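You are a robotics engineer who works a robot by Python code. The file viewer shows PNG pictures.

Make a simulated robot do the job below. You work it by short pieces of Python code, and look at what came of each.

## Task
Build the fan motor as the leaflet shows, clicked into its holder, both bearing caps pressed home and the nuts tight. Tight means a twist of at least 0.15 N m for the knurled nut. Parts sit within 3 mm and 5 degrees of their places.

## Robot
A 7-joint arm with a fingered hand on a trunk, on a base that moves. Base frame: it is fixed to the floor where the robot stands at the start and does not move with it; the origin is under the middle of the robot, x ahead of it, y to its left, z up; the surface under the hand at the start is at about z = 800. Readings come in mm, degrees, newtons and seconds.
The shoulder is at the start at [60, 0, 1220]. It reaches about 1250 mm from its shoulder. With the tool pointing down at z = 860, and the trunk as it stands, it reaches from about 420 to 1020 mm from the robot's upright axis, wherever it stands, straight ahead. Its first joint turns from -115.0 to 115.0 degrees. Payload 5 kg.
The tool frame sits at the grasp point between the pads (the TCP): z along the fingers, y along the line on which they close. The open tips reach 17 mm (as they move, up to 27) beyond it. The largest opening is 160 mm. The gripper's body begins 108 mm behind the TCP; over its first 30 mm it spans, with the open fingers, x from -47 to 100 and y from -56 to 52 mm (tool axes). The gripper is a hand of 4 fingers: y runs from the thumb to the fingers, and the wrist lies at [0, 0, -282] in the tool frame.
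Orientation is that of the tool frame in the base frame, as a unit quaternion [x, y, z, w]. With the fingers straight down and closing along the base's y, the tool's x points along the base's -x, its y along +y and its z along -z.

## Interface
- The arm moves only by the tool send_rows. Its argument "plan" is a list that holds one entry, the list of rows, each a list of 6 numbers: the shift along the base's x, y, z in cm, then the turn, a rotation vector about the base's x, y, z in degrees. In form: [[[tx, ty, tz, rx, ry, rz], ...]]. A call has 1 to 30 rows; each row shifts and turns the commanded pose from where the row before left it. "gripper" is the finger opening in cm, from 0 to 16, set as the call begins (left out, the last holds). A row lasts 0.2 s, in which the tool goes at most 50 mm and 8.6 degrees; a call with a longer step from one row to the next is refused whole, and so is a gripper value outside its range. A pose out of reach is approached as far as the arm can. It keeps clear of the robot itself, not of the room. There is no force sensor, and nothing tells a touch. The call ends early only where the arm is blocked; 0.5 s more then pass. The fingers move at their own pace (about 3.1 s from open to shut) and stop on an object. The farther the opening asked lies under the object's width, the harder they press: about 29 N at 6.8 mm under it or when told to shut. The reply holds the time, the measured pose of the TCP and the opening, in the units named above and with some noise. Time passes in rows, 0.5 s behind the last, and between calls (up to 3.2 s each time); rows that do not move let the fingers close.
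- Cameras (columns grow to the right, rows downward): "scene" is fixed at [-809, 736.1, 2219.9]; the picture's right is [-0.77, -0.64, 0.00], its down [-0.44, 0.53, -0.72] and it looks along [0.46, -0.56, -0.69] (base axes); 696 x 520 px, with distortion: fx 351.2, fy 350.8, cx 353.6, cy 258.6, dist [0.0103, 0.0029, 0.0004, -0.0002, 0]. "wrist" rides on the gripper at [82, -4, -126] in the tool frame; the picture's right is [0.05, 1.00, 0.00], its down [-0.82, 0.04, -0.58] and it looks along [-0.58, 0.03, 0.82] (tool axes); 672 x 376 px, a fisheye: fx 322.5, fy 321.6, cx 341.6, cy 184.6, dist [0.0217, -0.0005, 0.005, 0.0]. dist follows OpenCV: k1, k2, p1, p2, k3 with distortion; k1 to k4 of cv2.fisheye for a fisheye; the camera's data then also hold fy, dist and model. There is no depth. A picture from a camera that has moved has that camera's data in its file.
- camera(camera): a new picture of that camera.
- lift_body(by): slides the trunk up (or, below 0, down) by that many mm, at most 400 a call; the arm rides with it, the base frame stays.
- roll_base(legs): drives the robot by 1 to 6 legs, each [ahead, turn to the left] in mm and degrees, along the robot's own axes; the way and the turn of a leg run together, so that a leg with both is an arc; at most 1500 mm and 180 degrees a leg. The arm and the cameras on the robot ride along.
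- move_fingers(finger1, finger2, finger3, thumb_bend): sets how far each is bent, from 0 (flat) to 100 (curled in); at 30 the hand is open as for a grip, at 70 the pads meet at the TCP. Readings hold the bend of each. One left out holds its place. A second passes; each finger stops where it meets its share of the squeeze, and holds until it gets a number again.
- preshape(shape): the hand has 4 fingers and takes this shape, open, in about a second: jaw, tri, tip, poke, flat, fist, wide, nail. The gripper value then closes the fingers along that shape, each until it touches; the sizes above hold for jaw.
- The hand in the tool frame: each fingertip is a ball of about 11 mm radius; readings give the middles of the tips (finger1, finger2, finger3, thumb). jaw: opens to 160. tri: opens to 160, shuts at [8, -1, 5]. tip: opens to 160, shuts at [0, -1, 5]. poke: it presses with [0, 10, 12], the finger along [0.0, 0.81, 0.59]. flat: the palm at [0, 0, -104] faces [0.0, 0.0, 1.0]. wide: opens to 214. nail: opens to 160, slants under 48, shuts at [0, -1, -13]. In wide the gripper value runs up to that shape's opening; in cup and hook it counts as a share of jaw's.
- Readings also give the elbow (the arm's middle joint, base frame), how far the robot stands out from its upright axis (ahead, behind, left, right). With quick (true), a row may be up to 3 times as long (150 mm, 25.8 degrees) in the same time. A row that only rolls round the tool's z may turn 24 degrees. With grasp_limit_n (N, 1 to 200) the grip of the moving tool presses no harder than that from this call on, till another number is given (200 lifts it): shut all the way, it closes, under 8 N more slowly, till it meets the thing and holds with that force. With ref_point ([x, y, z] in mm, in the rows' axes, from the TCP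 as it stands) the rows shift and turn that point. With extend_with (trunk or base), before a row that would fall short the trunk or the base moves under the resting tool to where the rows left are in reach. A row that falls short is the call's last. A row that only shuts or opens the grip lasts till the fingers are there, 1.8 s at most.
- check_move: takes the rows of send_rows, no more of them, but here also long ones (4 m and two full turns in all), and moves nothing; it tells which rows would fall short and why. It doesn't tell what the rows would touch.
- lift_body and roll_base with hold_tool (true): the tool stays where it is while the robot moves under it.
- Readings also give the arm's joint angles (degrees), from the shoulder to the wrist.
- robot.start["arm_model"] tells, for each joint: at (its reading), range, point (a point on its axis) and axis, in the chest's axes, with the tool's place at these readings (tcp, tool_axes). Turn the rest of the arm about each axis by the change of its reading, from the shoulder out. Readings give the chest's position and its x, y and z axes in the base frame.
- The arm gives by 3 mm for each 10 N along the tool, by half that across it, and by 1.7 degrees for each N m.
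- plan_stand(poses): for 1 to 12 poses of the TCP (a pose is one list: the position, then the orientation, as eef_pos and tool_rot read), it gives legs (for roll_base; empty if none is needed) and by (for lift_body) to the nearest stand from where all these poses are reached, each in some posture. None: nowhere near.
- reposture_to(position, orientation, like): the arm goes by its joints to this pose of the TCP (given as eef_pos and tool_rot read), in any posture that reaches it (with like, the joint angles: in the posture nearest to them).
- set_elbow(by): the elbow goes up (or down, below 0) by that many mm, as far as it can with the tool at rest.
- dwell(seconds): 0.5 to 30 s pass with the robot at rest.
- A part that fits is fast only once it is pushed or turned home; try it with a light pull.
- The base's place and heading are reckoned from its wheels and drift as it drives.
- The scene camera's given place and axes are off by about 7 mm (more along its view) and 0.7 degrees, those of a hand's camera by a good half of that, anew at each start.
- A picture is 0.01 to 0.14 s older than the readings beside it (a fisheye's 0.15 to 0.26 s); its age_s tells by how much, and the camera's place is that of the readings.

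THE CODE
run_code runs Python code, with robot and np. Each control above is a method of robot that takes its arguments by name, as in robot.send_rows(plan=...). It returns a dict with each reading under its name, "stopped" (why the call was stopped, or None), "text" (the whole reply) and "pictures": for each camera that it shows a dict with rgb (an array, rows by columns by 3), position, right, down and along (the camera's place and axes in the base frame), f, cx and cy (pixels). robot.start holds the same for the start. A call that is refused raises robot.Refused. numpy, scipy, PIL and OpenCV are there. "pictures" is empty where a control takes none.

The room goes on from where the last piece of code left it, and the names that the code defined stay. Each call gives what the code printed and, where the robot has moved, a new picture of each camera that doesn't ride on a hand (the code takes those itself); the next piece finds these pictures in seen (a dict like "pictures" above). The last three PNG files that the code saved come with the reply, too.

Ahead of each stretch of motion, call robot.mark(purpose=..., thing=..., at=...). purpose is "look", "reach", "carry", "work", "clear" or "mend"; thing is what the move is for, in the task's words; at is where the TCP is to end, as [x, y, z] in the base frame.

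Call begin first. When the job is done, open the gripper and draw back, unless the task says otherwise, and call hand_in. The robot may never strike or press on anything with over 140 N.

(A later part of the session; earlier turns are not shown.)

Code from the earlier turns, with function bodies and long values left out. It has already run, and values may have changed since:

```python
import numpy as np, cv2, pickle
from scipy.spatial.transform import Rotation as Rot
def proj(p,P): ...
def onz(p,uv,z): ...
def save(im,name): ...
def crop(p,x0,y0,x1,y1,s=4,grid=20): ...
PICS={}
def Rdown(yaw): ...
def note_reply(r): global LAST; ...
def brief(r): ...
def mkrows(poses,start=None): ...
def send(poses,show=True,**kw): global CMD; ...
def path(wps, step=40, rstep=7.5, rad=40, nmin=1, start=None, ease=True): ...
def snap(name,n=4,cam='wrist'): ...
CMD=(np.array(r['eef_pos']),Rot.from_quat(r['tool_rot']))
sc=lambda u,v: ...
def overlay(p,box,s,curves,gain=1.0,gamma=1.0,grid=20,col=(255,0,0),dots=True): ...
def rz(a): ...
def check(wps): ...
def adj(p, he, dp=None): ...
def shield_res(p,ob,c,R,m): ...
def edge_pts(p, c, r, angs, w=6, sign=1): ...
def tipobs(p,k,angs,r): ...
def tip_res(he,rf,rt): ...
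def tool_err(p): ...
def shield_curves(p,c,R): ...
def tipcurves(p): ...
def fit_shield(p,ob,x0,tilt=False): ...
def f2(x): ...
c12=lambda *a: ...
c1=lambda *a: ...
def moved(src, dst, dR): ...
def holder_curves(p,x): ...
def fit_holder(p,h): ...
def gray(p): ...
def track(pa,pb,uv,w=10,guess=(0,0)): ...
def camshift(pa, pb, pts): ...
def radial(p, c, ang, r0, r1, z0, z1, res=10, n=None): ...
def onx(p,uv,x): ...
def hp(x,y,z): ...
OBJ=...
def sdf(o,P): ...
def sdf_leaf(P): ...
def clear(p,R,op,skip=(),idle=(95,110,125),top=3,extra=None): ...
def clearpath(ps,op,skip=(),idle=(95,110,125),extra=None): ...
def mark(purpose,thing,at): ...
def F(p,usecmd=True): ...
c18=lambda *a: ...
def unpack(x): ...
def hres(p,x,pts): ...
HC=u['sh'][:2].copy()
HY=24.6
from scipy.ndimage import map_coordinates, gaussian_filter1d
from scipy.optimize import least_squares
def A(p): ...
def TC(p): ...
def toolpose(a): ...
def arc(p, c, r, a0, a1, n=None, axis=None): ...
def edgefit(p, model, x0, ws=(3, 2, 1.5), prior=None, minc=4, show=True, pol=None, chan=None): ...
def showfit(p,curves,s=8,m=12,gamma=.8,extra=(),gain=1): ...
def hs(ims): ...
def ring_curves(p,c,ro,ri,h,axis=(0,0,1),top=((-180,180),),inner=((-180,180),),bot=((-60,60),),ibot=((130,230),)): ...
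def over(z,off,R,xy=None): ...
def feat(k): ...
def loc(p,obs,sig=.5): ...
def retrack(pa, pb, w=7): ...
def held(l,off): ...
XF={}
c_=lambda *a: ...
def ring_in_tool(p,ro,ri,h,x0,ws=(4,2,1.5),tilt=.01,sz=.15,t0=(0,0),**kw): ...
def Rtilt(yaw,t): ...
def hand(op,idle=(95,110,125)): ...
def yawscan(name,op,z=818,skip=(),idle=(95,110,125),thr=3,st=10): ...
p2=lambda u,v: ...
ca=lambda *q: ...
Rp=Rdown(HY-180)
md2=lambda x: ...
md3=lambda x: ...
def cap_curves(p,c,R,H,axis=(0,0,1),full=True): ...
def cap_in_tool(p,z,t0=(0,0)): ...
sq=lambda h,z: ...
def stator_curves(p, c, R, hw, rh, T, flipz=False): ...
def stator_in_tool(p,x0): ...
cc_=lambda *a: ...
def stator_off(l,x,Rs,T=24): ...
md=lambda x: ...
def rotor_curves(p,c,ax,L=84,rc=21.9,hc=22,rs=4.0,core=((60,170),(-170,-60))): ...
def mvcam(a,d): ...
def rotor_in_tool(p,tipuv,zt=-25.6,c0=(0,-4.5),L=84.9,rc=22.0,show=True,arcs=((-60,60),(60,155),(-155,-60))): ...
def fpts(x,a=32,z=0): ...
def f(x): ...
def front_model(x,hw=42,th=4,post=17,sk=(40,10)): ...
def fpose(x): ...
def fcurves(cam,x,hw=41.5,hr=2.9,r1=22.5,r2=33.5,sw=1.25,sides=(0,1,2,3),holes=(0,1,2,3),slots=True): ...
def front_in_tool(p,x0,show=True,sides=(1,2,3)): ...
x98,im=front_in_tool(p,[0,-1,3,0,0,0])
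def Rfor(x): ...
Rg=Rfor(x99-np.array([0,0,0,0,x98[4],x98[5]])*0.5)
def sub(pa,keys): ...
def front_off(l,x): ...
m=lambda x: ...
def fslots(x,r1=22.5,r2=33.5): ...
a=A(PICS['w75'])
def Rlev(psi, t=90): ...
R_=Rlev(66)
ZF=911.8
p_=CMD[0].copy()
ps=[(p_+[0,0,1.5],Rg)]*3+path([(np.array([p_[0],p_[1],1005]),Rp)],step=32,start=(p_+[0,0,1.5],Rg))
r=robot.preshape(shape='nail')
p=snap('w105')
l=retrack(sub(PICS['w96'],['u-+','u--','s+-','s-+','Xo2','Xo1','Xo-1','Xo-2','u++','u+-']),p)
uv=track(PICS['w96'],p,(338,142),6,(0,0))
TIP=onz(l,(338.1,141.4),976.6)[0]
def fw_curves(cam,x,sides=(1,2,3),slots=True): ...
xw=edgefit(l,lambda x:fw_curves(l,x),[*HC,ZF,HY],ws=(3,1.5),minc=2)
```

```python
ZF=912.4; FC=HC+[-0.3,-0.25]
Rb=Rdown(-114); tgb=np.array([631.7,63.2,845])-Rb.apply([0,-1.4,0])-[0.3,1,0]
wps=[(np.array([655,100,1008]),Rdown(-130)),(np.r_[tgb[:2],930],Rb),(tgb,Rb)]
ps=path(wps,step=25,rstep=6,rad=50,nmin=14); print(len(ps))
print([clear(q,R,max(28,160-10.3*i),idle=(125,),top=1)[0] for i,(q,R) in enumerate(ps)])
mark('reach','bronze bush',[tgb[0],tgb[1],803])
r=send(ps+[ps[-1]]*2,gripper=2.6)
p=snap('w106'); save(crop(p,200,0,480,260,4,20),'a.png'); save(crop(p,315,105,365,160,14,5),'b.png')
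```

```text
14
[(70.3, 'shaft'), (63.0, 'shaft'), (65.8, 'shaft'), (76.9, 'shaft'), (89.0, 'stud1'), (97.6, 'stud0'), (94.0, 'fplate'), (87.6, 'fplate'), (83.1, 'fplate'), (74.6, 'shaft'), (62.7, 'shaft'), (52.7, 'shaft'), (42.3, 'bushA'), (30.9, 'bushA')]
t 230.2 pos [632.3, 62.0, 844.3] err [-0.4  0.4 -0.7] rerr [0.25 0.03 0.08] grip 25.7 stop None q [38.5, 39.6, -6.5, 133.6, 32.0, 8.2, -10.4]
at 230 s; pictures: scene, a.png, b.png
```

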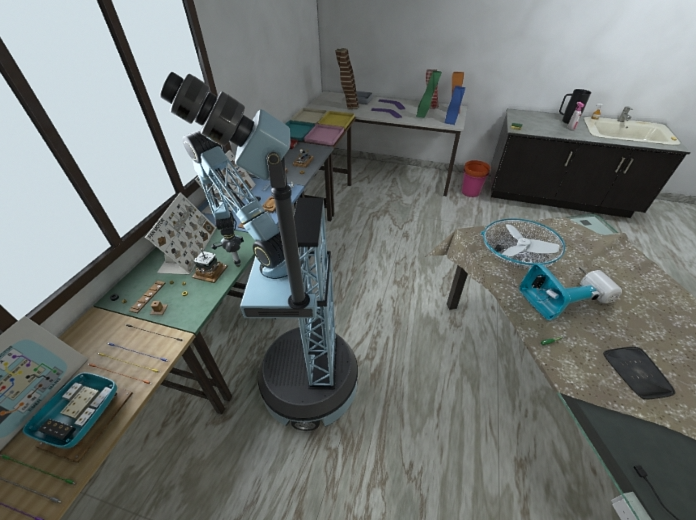

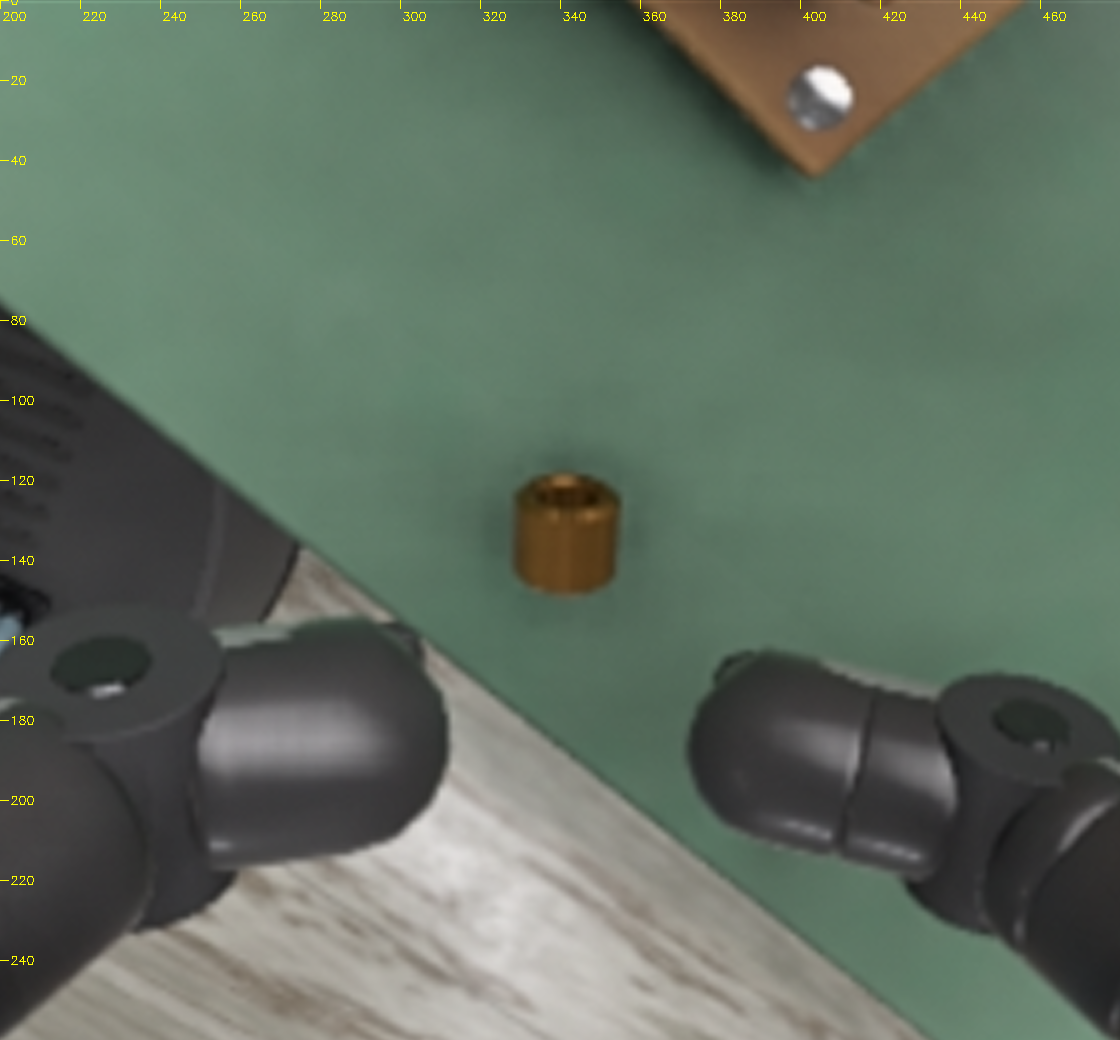

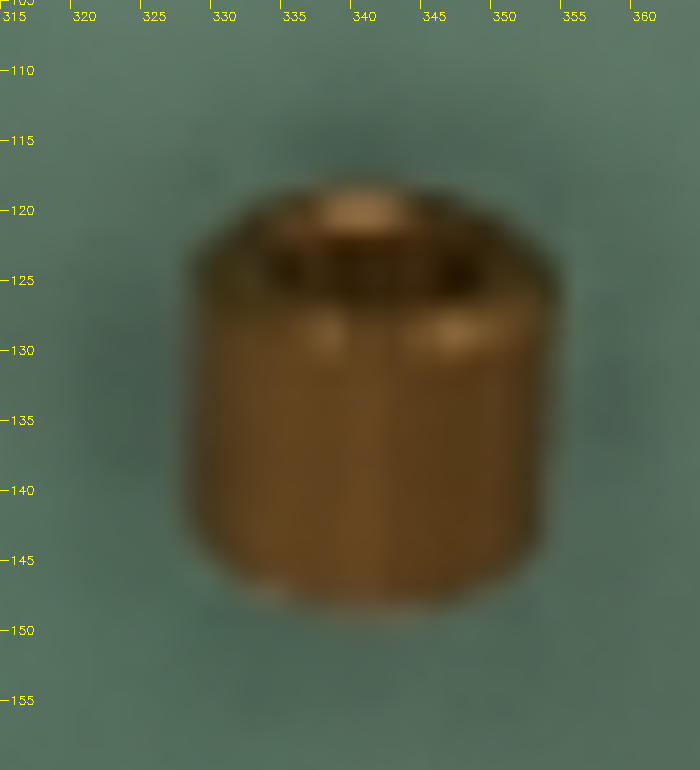

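```python
def lying(cam,c,ax,L,R=7.57,ch=0.5,near=(-65,65),far=(-65,65),sides=True):
    c=np.array(c,float); ax=np.array(ax,float); ax/=np.linalg.norm(ax); v=cam['position']-c
    if v@ax<0: ax=-ax
    u=v-ax*(v@ax); u/=np.linalg.norm(u); w=np.cross(ax,u); out=[]
    th=np.radians(np.linspace(*near,14)); out.append(c+ax*L/2+(R-ch)*(-np.cos(th)[:,None]*u+np.sin(th)[:,None]*w))
    th=np.radians(np.linspace(*far,14)); out.append(c-ax*L/2+(R-ch)*(np.cos(th)[:,None]*u+np.sin(th)[:,None]*w))
    if sides:
        for s in(1,-1): out.append(np.array([c+ax*t+s*R*w for t in np.linspace(-L/2+1.5,L/2-1.5,10)]))
    return out
t=TC(p); e,Rt=toolpose(A(p)); zb=e[2]-807.55; print(zb)
m=lambda x:lying(t,[x[0],x[1],zb],[np.cos(np.radians(x[2])),np.sin(np.radians(x[2])),0],x[3],x[4])
x=edgefit(t,m,[0,0,0,11,7.57],ws=(3,2,1.5),chan=[.75,-.6,-.2],minc=2); save(showfit(t,m(x),16),'a.png'); xb=x
```

```text
36.75543369183731
fit [ 0.79  0.34  0.23 12.13  7.08] sd [0.06 0.04 0.77 0.13 0.04] used 48/48 rms 0.19
at 230 s; pictures: a.png
```

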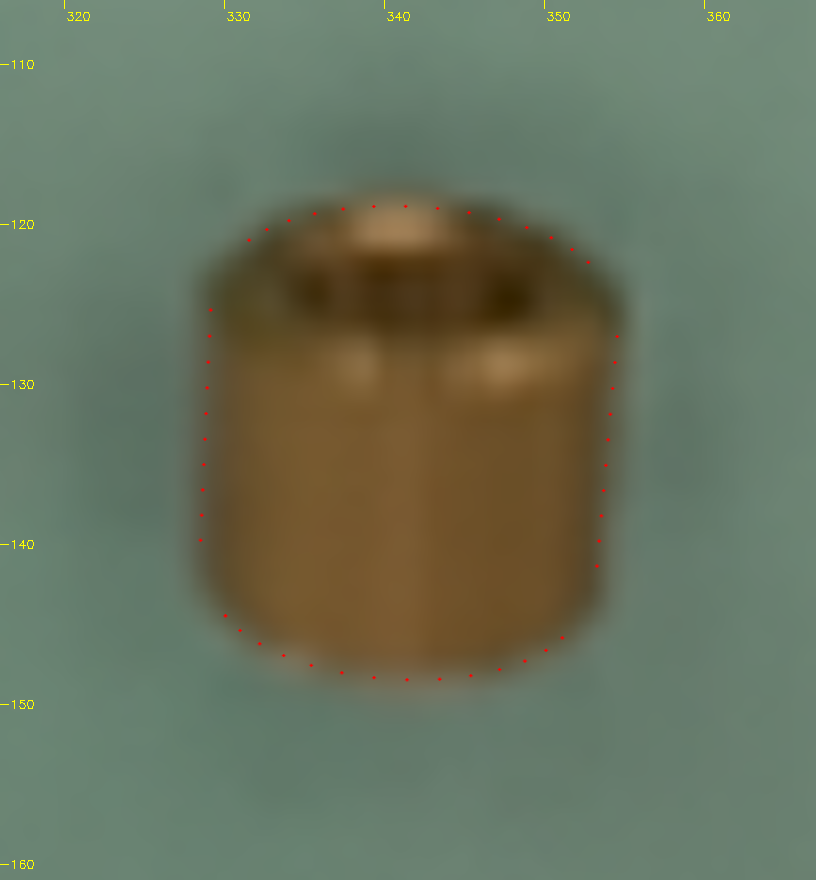

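```python
tg=CMD[0]+Rb.apply([0.6,1.4,0]); tg[2]=806.0
ps=path([(tg,Rb)],step=14); r=send(ps+[ps[-1]])
p=snap('w107'); t=TC(p); e,Rt=toolpose(A(p)); zb=e[2]-807.55; print(zb)
m=lambda x:lying(t,[x[0],x[1],zb],[np.cos(np.radians(x[2])),np.sin(np.radians(x[2])),0],x[3],x[4])
x=edgefit(t,m,[0,-1.4,0,12,7.1],ws=(4,2,1.5),chan=[.75,-.6,-.2],minc=1.5); x107=np.r_[x,zb]
save(hs([showfit(t,m(x),10),crop(p,280,130,400,220,6,10)]),'a.png')
```

```text
t 231.4 pos [634.0, 63.2, 804.0] err [-0.2  1.6 -2. ] rerr [0.13 0.22 0.08] grip 25.7 stop None q [41.9, 44.8, -2.8, 132.0, 32.3, 3.9, -11.2]
-2.85910644555986
fit [ 2.78 -1.59 -0.92 12.06  6.92] sd [0.05 0.03 0.7  0.13 0.04] used 48/48 rms 0.24
at 231 s; pictures: scene, a.png
```

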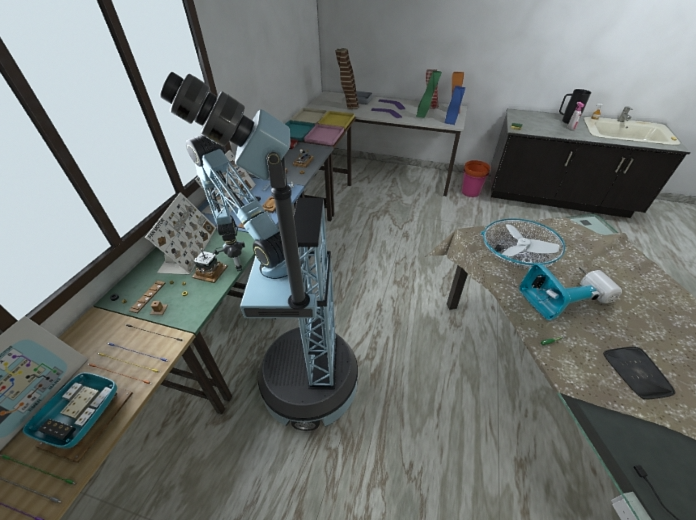

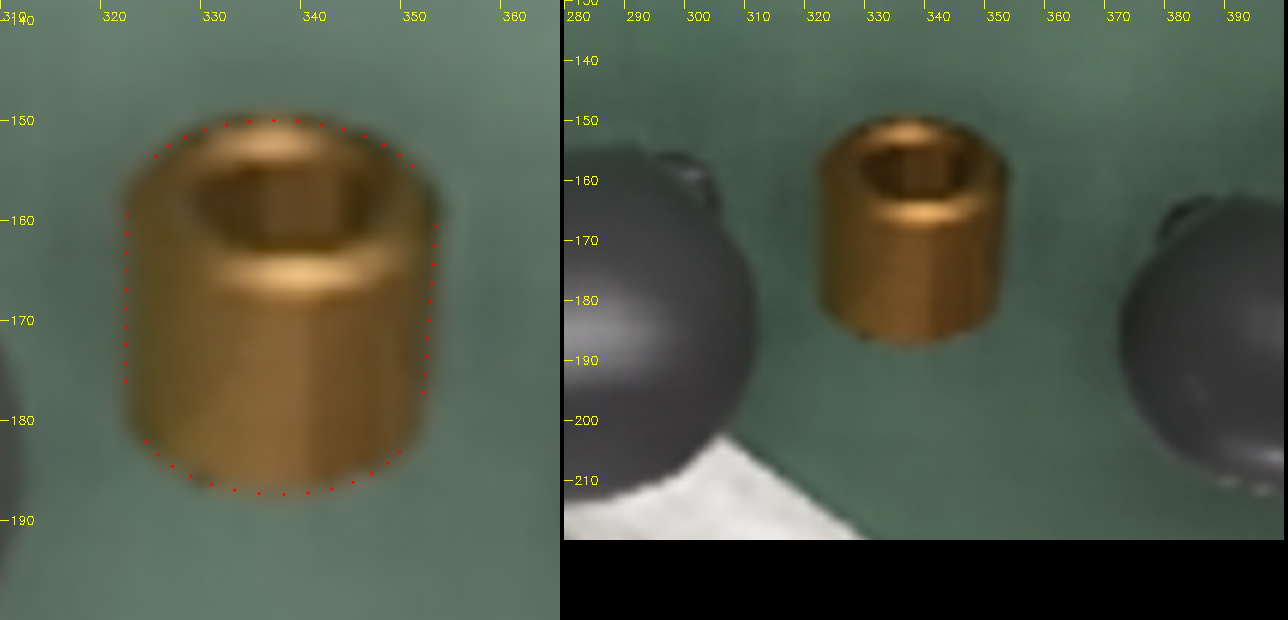

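```python
save(np.vstack([crop(PICS[n],150,0,550,260,3,20) for n in('w106','w107')]),'a.png')
for n in('w106','w107'):
    a=A(PICS[n]); print(n,toolpose(a)[0],proj(a,[feat('s--'),feat('b--')]).round(1).tolist(),PICS[n]['reply']['eef_pos'],PICS[n]['position'],PICS[n].get('age_s'))
```

```text
w106 [631.64991944  62.46214281 844.30543369] [[404.0, 22.4], [402.6, 41.8]] [632.3, 62.0, 844.3] [660.2 139.3 969.9] 0.242
w107 [634.06565506  62.75716653 804.69089355] [[417.8, 38.8], [415.3, 63.7]] [634.0, 63.2, 804.0] [664.1 139.1 930.4] 0.245
at 231 s; pictures: a.png
```

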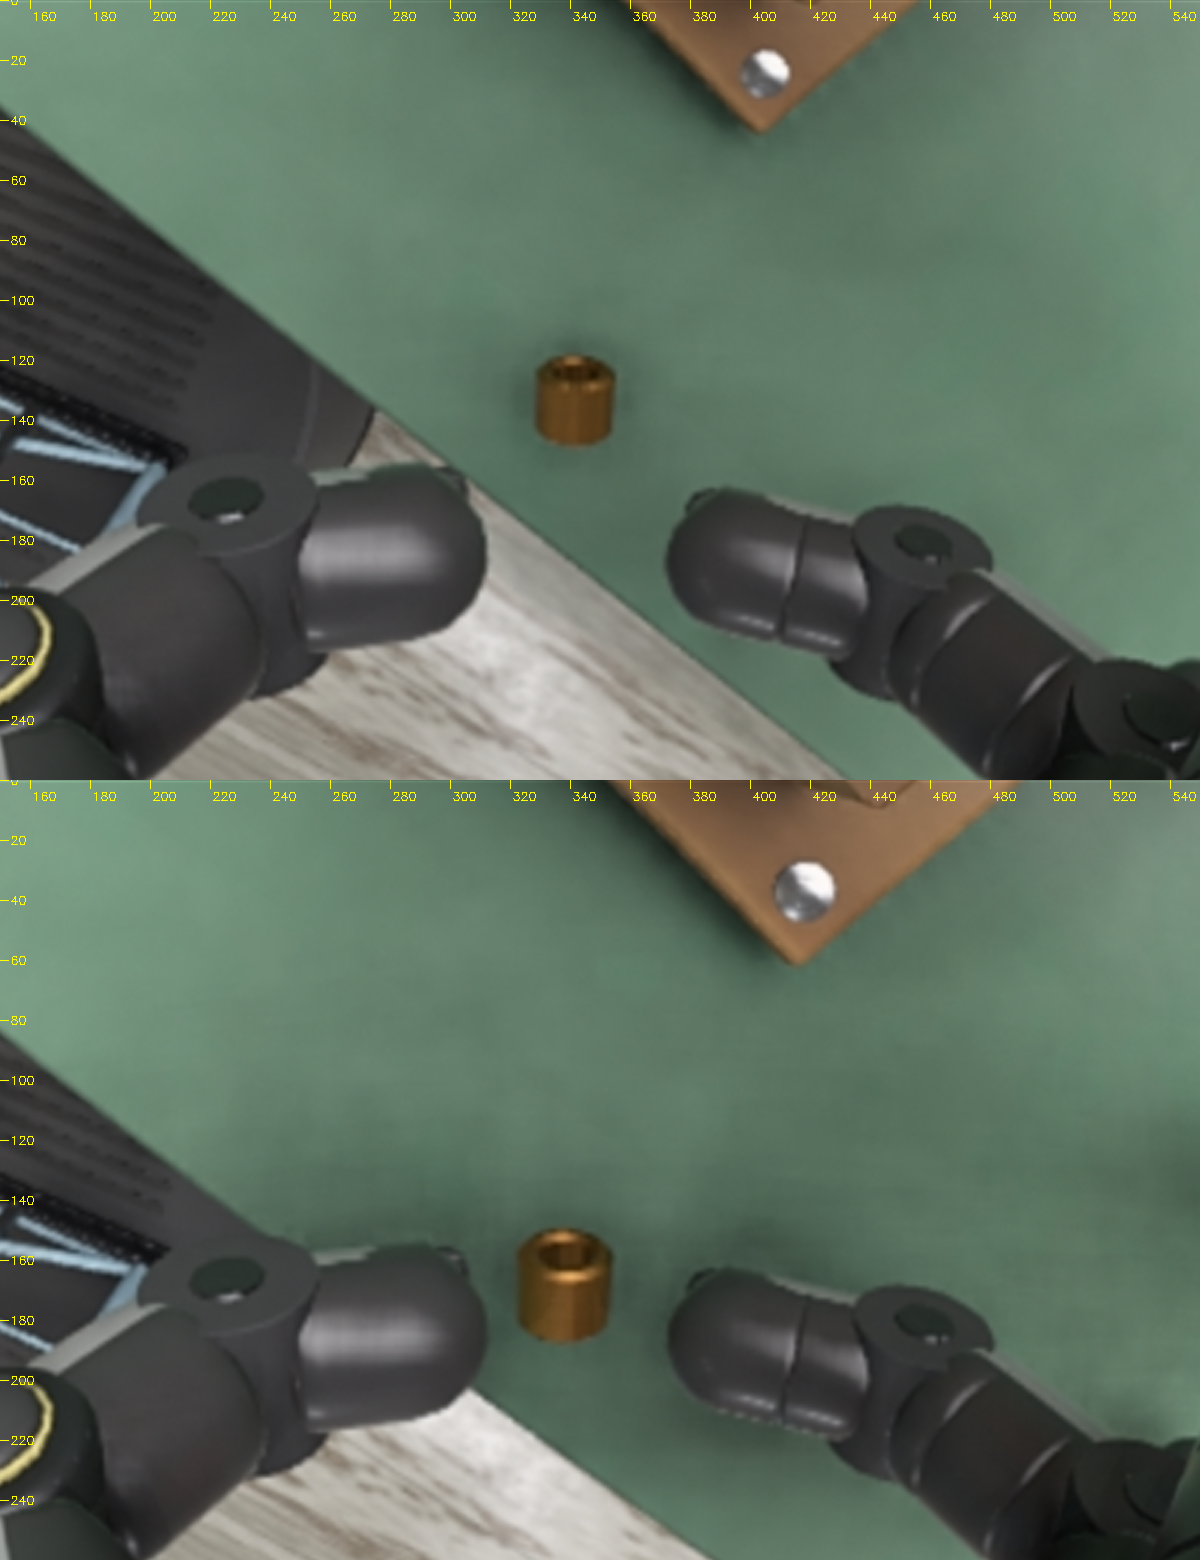

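```python
a0=A(PICS['w106']); a1=A(PICS['w107'])
def edgepts(p,pts,w=5):
    g=gray(p)-1.0*p['rgb'][...,1]+0.5*p['rgb'][...,0]; out=[]
    for u,v in pts:
        s=np.arange(-w,w+.01,.1); val=map_coordinates(p['rgb'][...,1]-p['rgb'][...,0],[v+s,u+0*s],order=1); d=gaussian_filter1d(val,8,order=1); out.append((u,v+s[np.argmin(d)]))
    return np.array(out)
E0=edgepts(PICS['w106'],[(170,53),(200,76),(230,100),(260,124),(290,148),(330,180),(360,205),(400,238)])
E1=edgepts(PICS['w107'],[(165,96),(190,116),(215,136),(320,215),(345,234),(370,252)])
print(E0.round(1).tolist(),E1.round(1).tolist())
b0=proj(TC(PICS['w106']),[xb[0],xb[1],36.755])[0]; b1=proj(TC(PICS['w107']),[x107[0],x107[1],x107[5]])[0]
def f(x):
    c0=mvcam(a0,x[:6]); c1=mvcam(a1,x[6:12]); B=np.r_[x[12:14],807.5]; n=np.array([np.cos(np.radians(x[14])),np.sin(np.radians(x[14]))])
    r=[x[:3]/1.2,x[3:6]/.15,x[6:9]/1.2,x[9:12]/.15,x[16:19]/.7,x[19:22]/.7]
    for c_,s_,k_,b_,E in((c0,(405,24.3),(403.7,44.3),b0,E0),(c1,(418.3,37.2),(416,62),b1,E1)):
        r+=[(proj(c_,feat('s--')+x[16:19])[0]-s_)/.4,(proj(c_,feat('b--')+x[19:22])[0]-k_)/.5,(proj(c_,B)[0]-b_)/.25,(onz(c_,E,800)[:,:2]@n-x[15])/.4]
    return np.concatenate(r)
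so=least_squares(f,np.r_[np.zeros(12),632,63,25,598,np.zeros(6)]); sd=np.sqrt(np.diag(np.linalg.inv(so.jac.T@so.jac))); print(so.x.round(2),sd.round(2),so.fun.std())
e,Rt=toolpose(mvcam(a1,so.x[6:12])); print(e,Rt.inv().apply(np.r_[so.x[12:14],807.5]-e))
```

```text
[[170.0, 52.2], [200.0, 75.8], [230.0, 100.0], [260.0, 123.6], [290.0, 147.2], [330.0, 178.4], [360.0, 202.5], [400.0, 234.4]] [[165.0, 96.1], [190.0, 115.5], [215.0, 135.0], [320.0, 212.2], [345.0, 230.5], [370.0, 248.4]]
[  0.14   0.79  -1.57  -0.01  -0.01  -0.    -0.59  -0.2    1.75   0.02   0.02   0.02 632.7   64.65  24.54 571.56   0.05  -0.03   0.03   0.1   -0.17   0.03] [0.46 0.49 0.94 0.14 0.15 0.12 0.45 0.49 0.76 0.14 0.15 0.12 0.51 0.55 0.16 0.87 0.45 0.45 0.68 0.45 0.46 0.68] 0.38803364631205395
[633.47177486  62.56168428 806.44576012] [ 1.59336552 -1.54965921 -1.04934887]
at 231 s; pictures: none, as the robot has not moved
```

```python
tg=CMD[0]+Rb.apply([1.0,0,0.7])
r=send([(tg,Rb)]*2,show=False)
p=snap('w108')
r=send([(tg,Rb)]*4,gripper=0,grasp_limit_n=5)
p=snap('w109'); print(LAST['fingertips'])
save(hs([crop(PICS[n],290,130,390,220,7,10) for n in('w108','w109')]),'a.png')
```

```text
t 234.1 pos [635.3, 63.3, 806.0] err [0.7 0.8 0.7] rerr [-0.1  -0.48  0.08] grip 5.5 stop None q [41.9, 44.6, -2.6, 132.2, 32.4, 3.2, -11.2]
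[[29.6, 111.4, -2.9], [-1.0, 13.2, -10.9], [-30.7, 108.5, -2.2], [-0.2, -18.3, -13.2]]
at 234 s; pictures: scene, a.png
```

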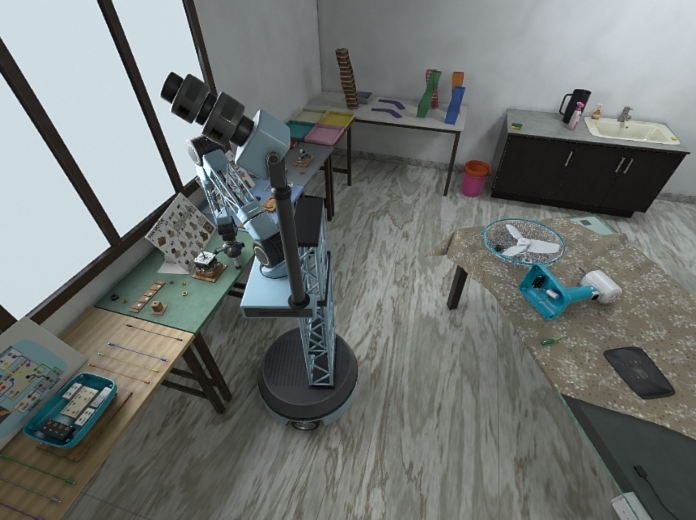

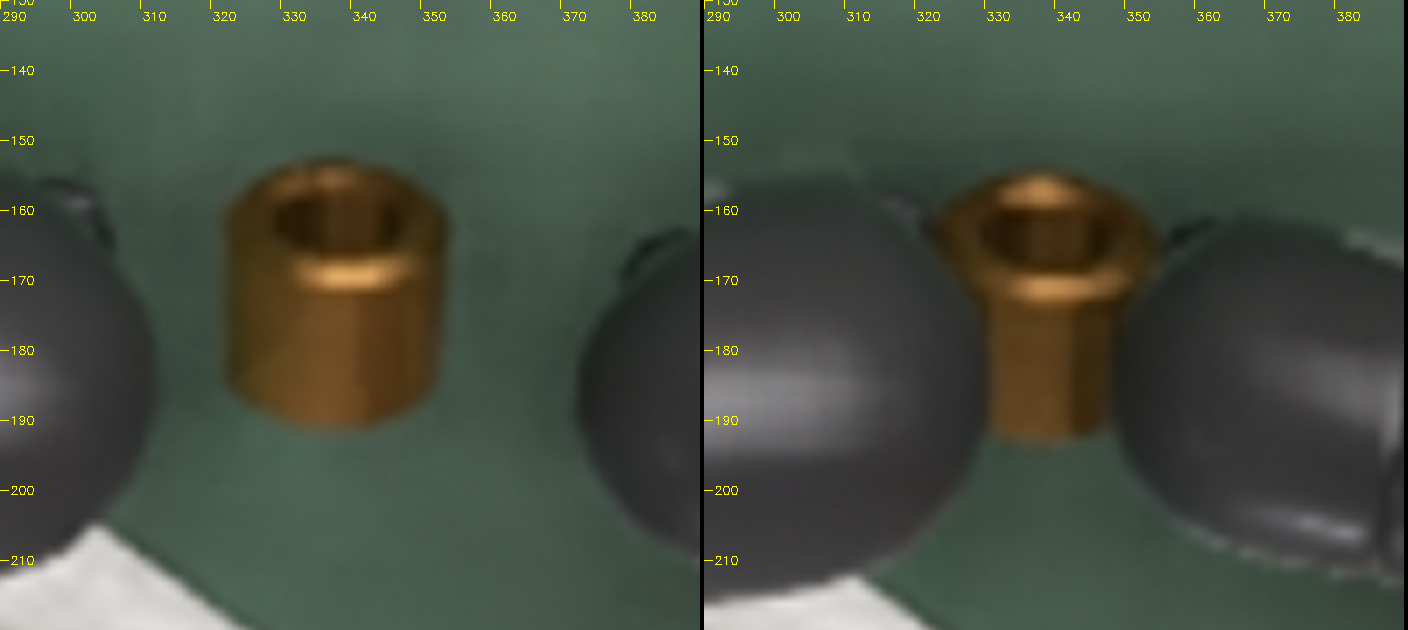

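```python
p_=CMD[0].copy()
mark('carry','bronze bush',[HC[0],HC[1],965])
r=send([(p_+[0,0,d],Rb) for d in(4,11,19,28,38,44,44)],gripper=0,grasp_limit_n=8)
p=snap('w110'); print(LAST['fingertips'])
save(hs([crop(PICS[n],290,130,390,220,7,10) for n in('w109','w110')]),'a.png')
```

```text
t 235.7 pos [635.6, 62.8, 848.2] err [ 1.   0.3 -1.1] rerr [ 0.06 -0.1   0.08] grip 5.3 stop None q [38.0, 39.1, -7.0, 133.5, 31.5, 8.8, -9.8]
[[30.2, 102.4, 2.5], [-1.0, 13.2, -10.9], [-30.1, 94.8, 4.8], [0.0, -16.9, -12.7]]
at 236 s; pictures: scene, a.png
```

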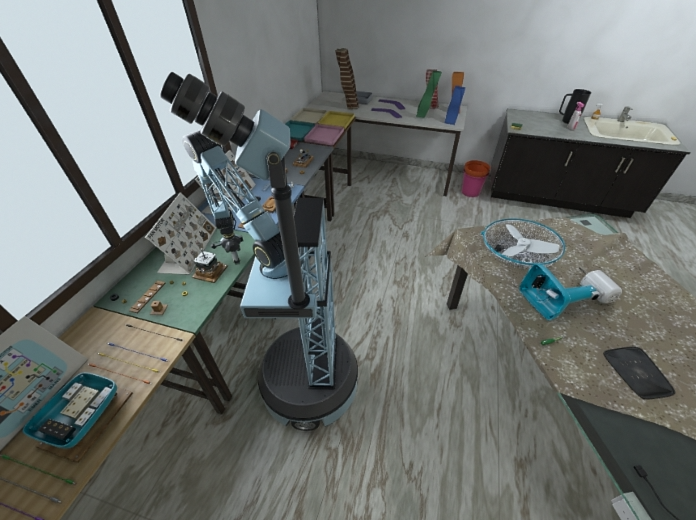

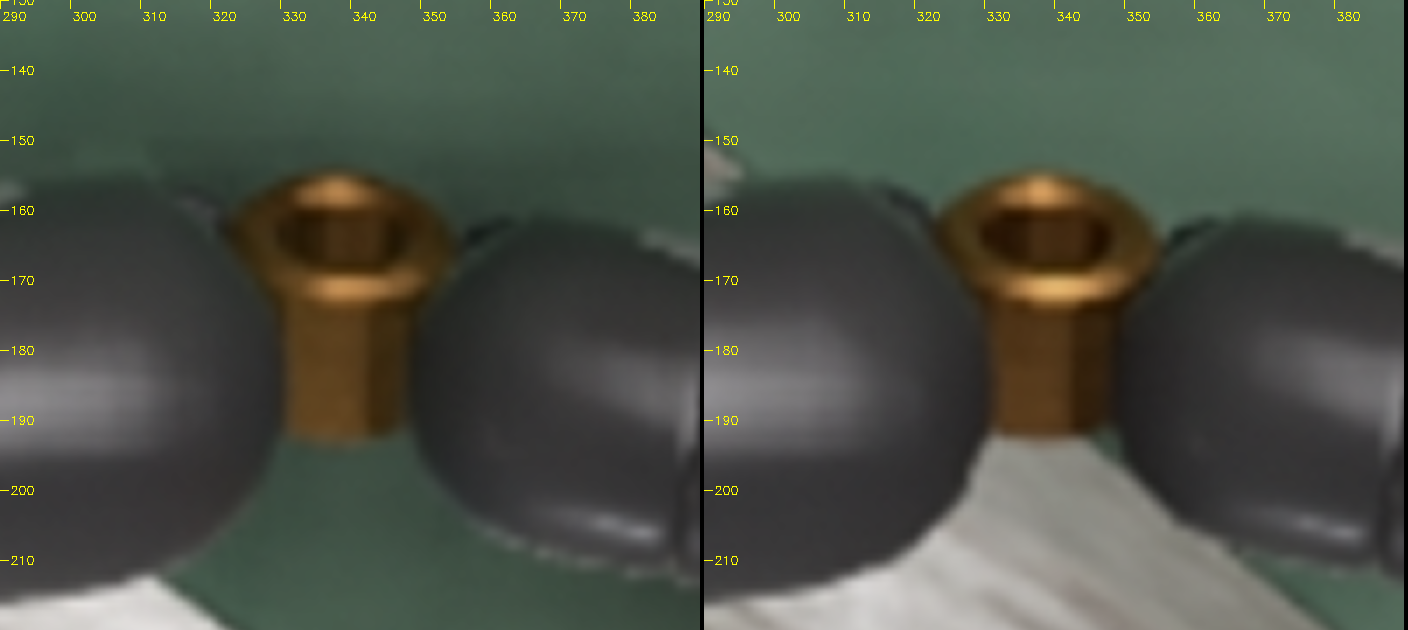

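```python
AM=robot.start['arm_model']
def FK(q,L=None):
    L=L or LAST; Cp=np.array(L['chest position']); Cx=np.array(L['chest axes']).T
    pts=[np.array(v,float) for v in AM['point']]; axs=[np.array(v,float) for v in AM['axis']]; tcp=np.array(AM['tcp'],float); M=np.array(AM['tool_axes']).T
    for i in range(7):
        D=Rot.from_rotvec(axs[i]/np.linalg.norm(axs[i])*np.radians(q[i]-AM['at'][i])).as_matrix(); o=pts[i].copy()
        for j in range(i+1,7): pts[j]=o+D@(pts[j]-o); axs[j]=D@axs[j]
        tcp=o+D@(tcp-o); M=D@M
    return Cp+Cx@tcp,Rot.from_matrix(Cx@M),[Cp+Cx@v for v in pts]
print(FK(LAST['joint angles'])[0],LAST['eef_pos'])
def IKpath(ps,q0=None):
    q=np.array(LAST['joint angles'] if q0 is None else q0,float); out=[]; lo,hi=np.array(AM['range']).T
    for P,R in ps:
        qp=q.copy()
        def f(x):
            t,Rr_,_=FK(x); return np.r_[t-P,(Rr_*R.inv()).as_rotvec(degrees=True)*5,(x-qp)*.02]
        so=least_squares(f,np.clip(q,lo+.1,hi-.1),bounds=(lo,hi)); q=so.x; out.append((q.copy(),np.abs(so.fun[:6]).max(),FK(q)[2]))
    return out
for psi in(66,85):
    RL=Rlev(psi); tgl=np.r_[TIP[:2],1008]-RL.apply([0,-1.5,-1.8])
    wps=[(np.array([640,72,930]),Rlev(66,10)),(np.array([672,120,1015]),Rlev((66+psi)/2,50)),(tgl,RL)]
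    ps=path(wps,step=30,rstep=6.5,rad=50); print(psi,len(ps),clearpath(ps,6,idle=(95,105),skip=('bushA',)))
    for q,er,pts in IKpath(ps)[::2]: print(q.round(0),round(er,1),'elbow',pts[3].round(0),'wrist',pts[5].round(0))
    print(robot.check_move(plan=[mkrows(ps)])['text'])
```

```text
[634.39885562  63.86049788 849.04312806] [635.6, 62.8, 848.2]
66 17 [(19.6, 'shaft'), (53.9, 'stud0'), (57.9, 'stud2'), (64.0, 'fplate'), (66.9, 'nutA')]
[ 40.  37.  -6. 134.  32.  10. -11.] 0.0 elbow [ 519.   91. 1592.] wrist [ 632.   56. 1145.]
[ 49.  30.   1. 136.  33.  14. -16.] 0.0 elbow [ 466.   52. 1632.] wrist [ 624.   35. 1197.]
[ 67.  28.  16. 137.  44.  17. -31.] 0.0 elbow [ 431.  -20. 1642.] wrist [ 610.   -2. 1216.]
[ 84.  30.  29. 137.  56.  21. -47.] 0.0 elbow [ 404.  -89. 1633.] wrist [ 597.  -38. 1216.]
[ 95.  35.  37. 137.  64.  27. -60.] 0.0 elbow [ 391. -149. 1609.] wrist [ 588.  -65. 1199.]
[101.  43.  42. 136.  70.  31. -70.] 0.0 elbow [ 390. -210. 1565.] wrist [ 584.  -81. 1165.]
[104.  53.  44. 135.  74.  36. -79.] 0.0 elbow [ 400. -268. 1497.] wrist [ 586.  -85. 1115.]
[105.  64.  45. 132.  74.  41. -85.] 0.0 elbow [ 416. -310. 1413.] wrist [ 593.  -76. 1055.]
[104.  72.  45. 129.  73.  46. -89.] 0.0 elbow [ 431. -328. 1347.] wrist [ 601.  -63. 1008.]
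every row is in reach
fingertips at the last pose, as now bent (base frame): [[811.0, 156.0, 1038.0], [723.0, 181.0, 1008.0], [805.0, 161.0, 978.0], [695.0, 191.0, 1007.0]]
85 17 [(19.7, 'shaft'), (54.2, 'stud0'), (55.6, 'stud2'), (62.4, 'fplate'), (67.1, 'nutA')]
[ 40.  37.  -6. 134.  32.  10. -11.] 0.0 elbow [ 519.   91. 1593.] wrist [ 632.   56. 1145.]
[ 49.  30.   1. 136.  34.  15. -16.] 0.0 elbow [ 465.   52. 1633.] wrist [ 624.   34. 1199.]
[ 67.  28.  15. 136.  43.  19. -32.] 0.0 elbow [ 433.  -18. 1641.] wrist [ 616.   -5. 1216.]
[ 80.  30.  24. 135.  51.  26. -46.] 0.0 elbow [ 415.  -75. 1633.] wrist [ 613.  -44. 1216.]
[ 88.  34.  30. 133.  55.  34. -56.] 0.0 elbow [ 412. -124. 1612.] wrist [ 616.  -75. 1199.]
[ 92.  41.  33. 130.  57.  42. -62.] 0.0 elbow [ 425. -172. 1573.] wrist [ 628.  -95. 1164.]
[ 94.  50.  35. 126.  57.  49. -66.] 0.0 elbow [ 448. -216. 1516.] wrist [ 648. -103. 1114.]
[ 93.  59.  36. 121.  56.  57. -68.] 0.0 elbow [ 476. -249. 1446.] wrist [ 671.  -98. 1054.]
[ 93.  66.  38. 117.  55.  62. -70.] 0.0 elbow [ 497. -263. 1389.] wrist [ 691.  -85. 1008.]
every row is in reach
fingertips at the last pose, as now bent (base frame): [[818.0, 190.0, 1038.0], [728.0, 185.0, 1007.0], [811.0, 193.0, 978.0], [697.0, 185.0, 1007.0]]
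at 236 s; pictures: scene
```

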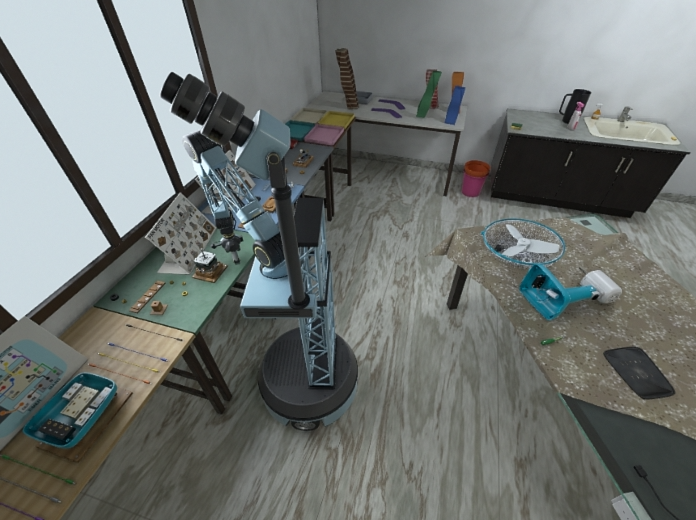

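```python
OBJ.pop('bushA',None)
psi=75; RL=Rlev(psi); tgl=np.r_[TIP[:2],1005]-RL.apply([0,-1.5,-1.8])
wps=[(np.array([640,72,930]),Rlev(66,10)),(np.array([672,120,1015]),Rlev((66+psi)/2,50)),(tgl,RL)]
ps=path(wps,step=30,rstep=6.0,rad=50); print(len(ps),clearpath(ps,6,idle=(95,105)))
r=send(ps+[ps[-1]]*3); print(LAST['elbow'])
p=snap('w111'); save(crop(p,0,0,672,376,2,50),'a.png'); save(crop(p,220,140,460,376,5,10),'b.png')
```

```text
18 [(16.9, 'shaft'), (54.0, 'stud0'), (54.6, 'stud2'), (60.2, 'fplate'), (66.3, 'stud1')]
t 240.0 pos [715.5, 195.8, 1004.4] err [-0.2  0.6 -0.6] rerr [-0.08 -0.16  0.12] grip 5.3 stop None q [89.4, 62.9, 31.2, 123.2, 70.8, 63.2, -83.5]
[506.5, -242.2, 1417.2]
at 240 s; pictures: scene, a.png, b.png
```

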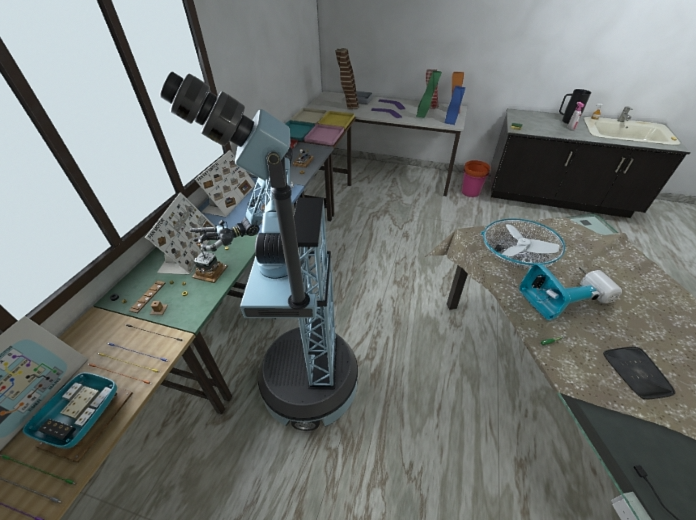

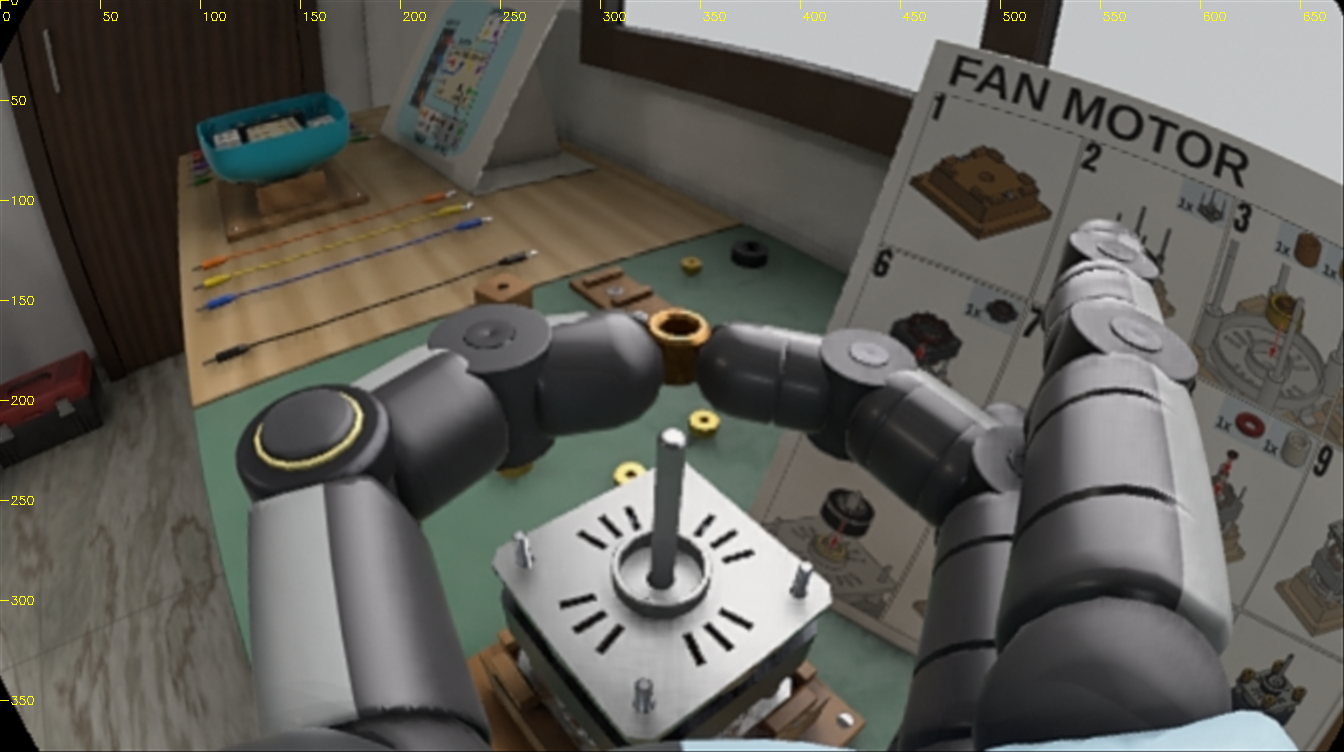

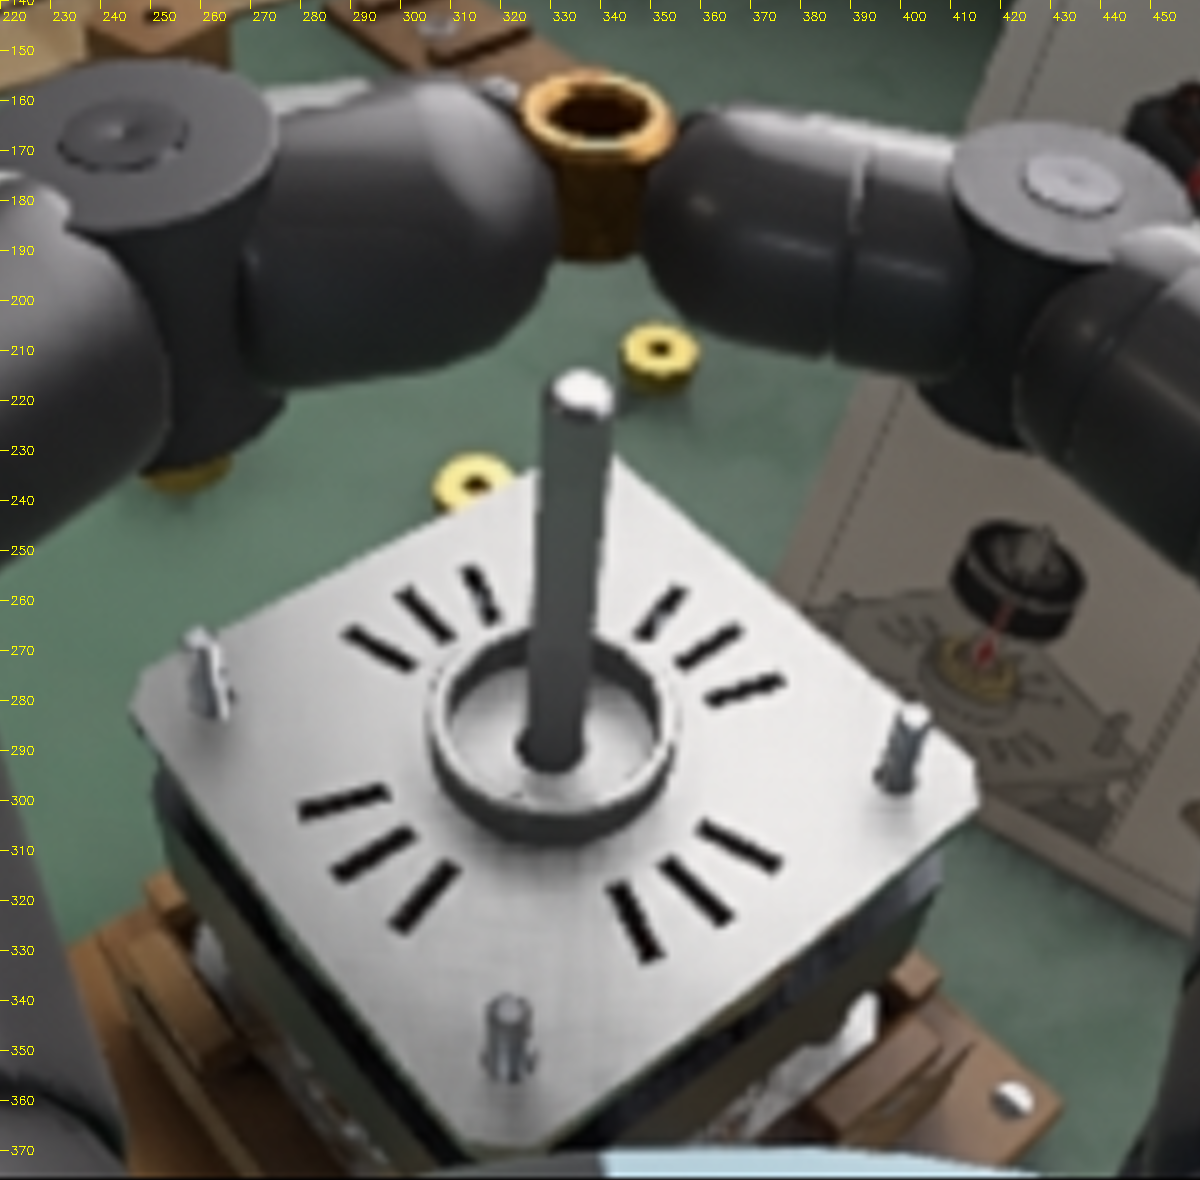

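```python
def slotc(k,d,r=28.0): return np.r_[FC,ZF]+rz(HY+90*k+d)@np.array([r,0,0])
for k in range(4):
    for d in(-18,0,18): XF['sl%d%+d'%(k,d)]=list((slotc(k,d)-np.r_[HC,0])@rz(HY))
a=A(p)
def blob(p,uv,rad=11,it=3):
    # centre of a dark slot
    g=gray(p); uv=np.array(uv,float)
    x0,y0=int(uv[0])-rad-4,int(uv[1])-rad-4; w=g[y0:y0+2*rad+9,x0:x0+2*rad+9]
    from scipy.ndimage import label,binary_dilation
    bg=np.median(w); lo=w[rad:rad+9,rad:rad+9].min(); lab,n=label(w<(bg+lo)/2)
    cs=[(np.linalg.norm(np.argwhere(lab==i).mean(0)[::-1]+[x0,y0]-uv),i) for i in range(1,n+1) if (lab==i).sum()>8]
    M=binary_dilation(lab==min(cs)[1],iterations=1); W=np.clip(bg-w,0,bg-lo)*M; yy,xx=np.mgrid[:w.shape[0],:w.shape[1]]
    return np.array([(W*xx).sum(),(W*yy).sum()])/W.sum()+[x0,y0]
# slot radius from the picture in the hand
t=TC(PICS['w98']); c,Rm=fpose(x98)
for k in(0,2):
    for d in(-18,0,18):
        uv=blob(PICS['w98'],proj(t,c+Rm@rz(90*k+d)@np.array([28,0,0]))[0],14); q=Rm.T@(onz(t,uv,c[2])[0]-c); print(k,d,np.hypot(*q[:2]).round(2),np.degrees(np.arctan2(q[1],q[0])).round(1))
ks=[k for k in XF if k[:2]=='sl']
save(overlay(p,(240,205,430,372),7,[proj(a,feat(k)) for k in ks+['u++','u+-','u-+','u--','s+-']]+[proj(a,TIP)],gamma=.8,grid=10),'a.png')
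save(crop(p,315,148,362,232,12,5),'b.png')
```

```text
0 -18 28.8 -17.6
0 0 28.94 -0.2
0 18 28.79 17.4
2 -18 26.5 161.6
2 0 26.34 -180.0
2 18 27.32 -161.6
at 240 s; pictures: a.png, b.png
```

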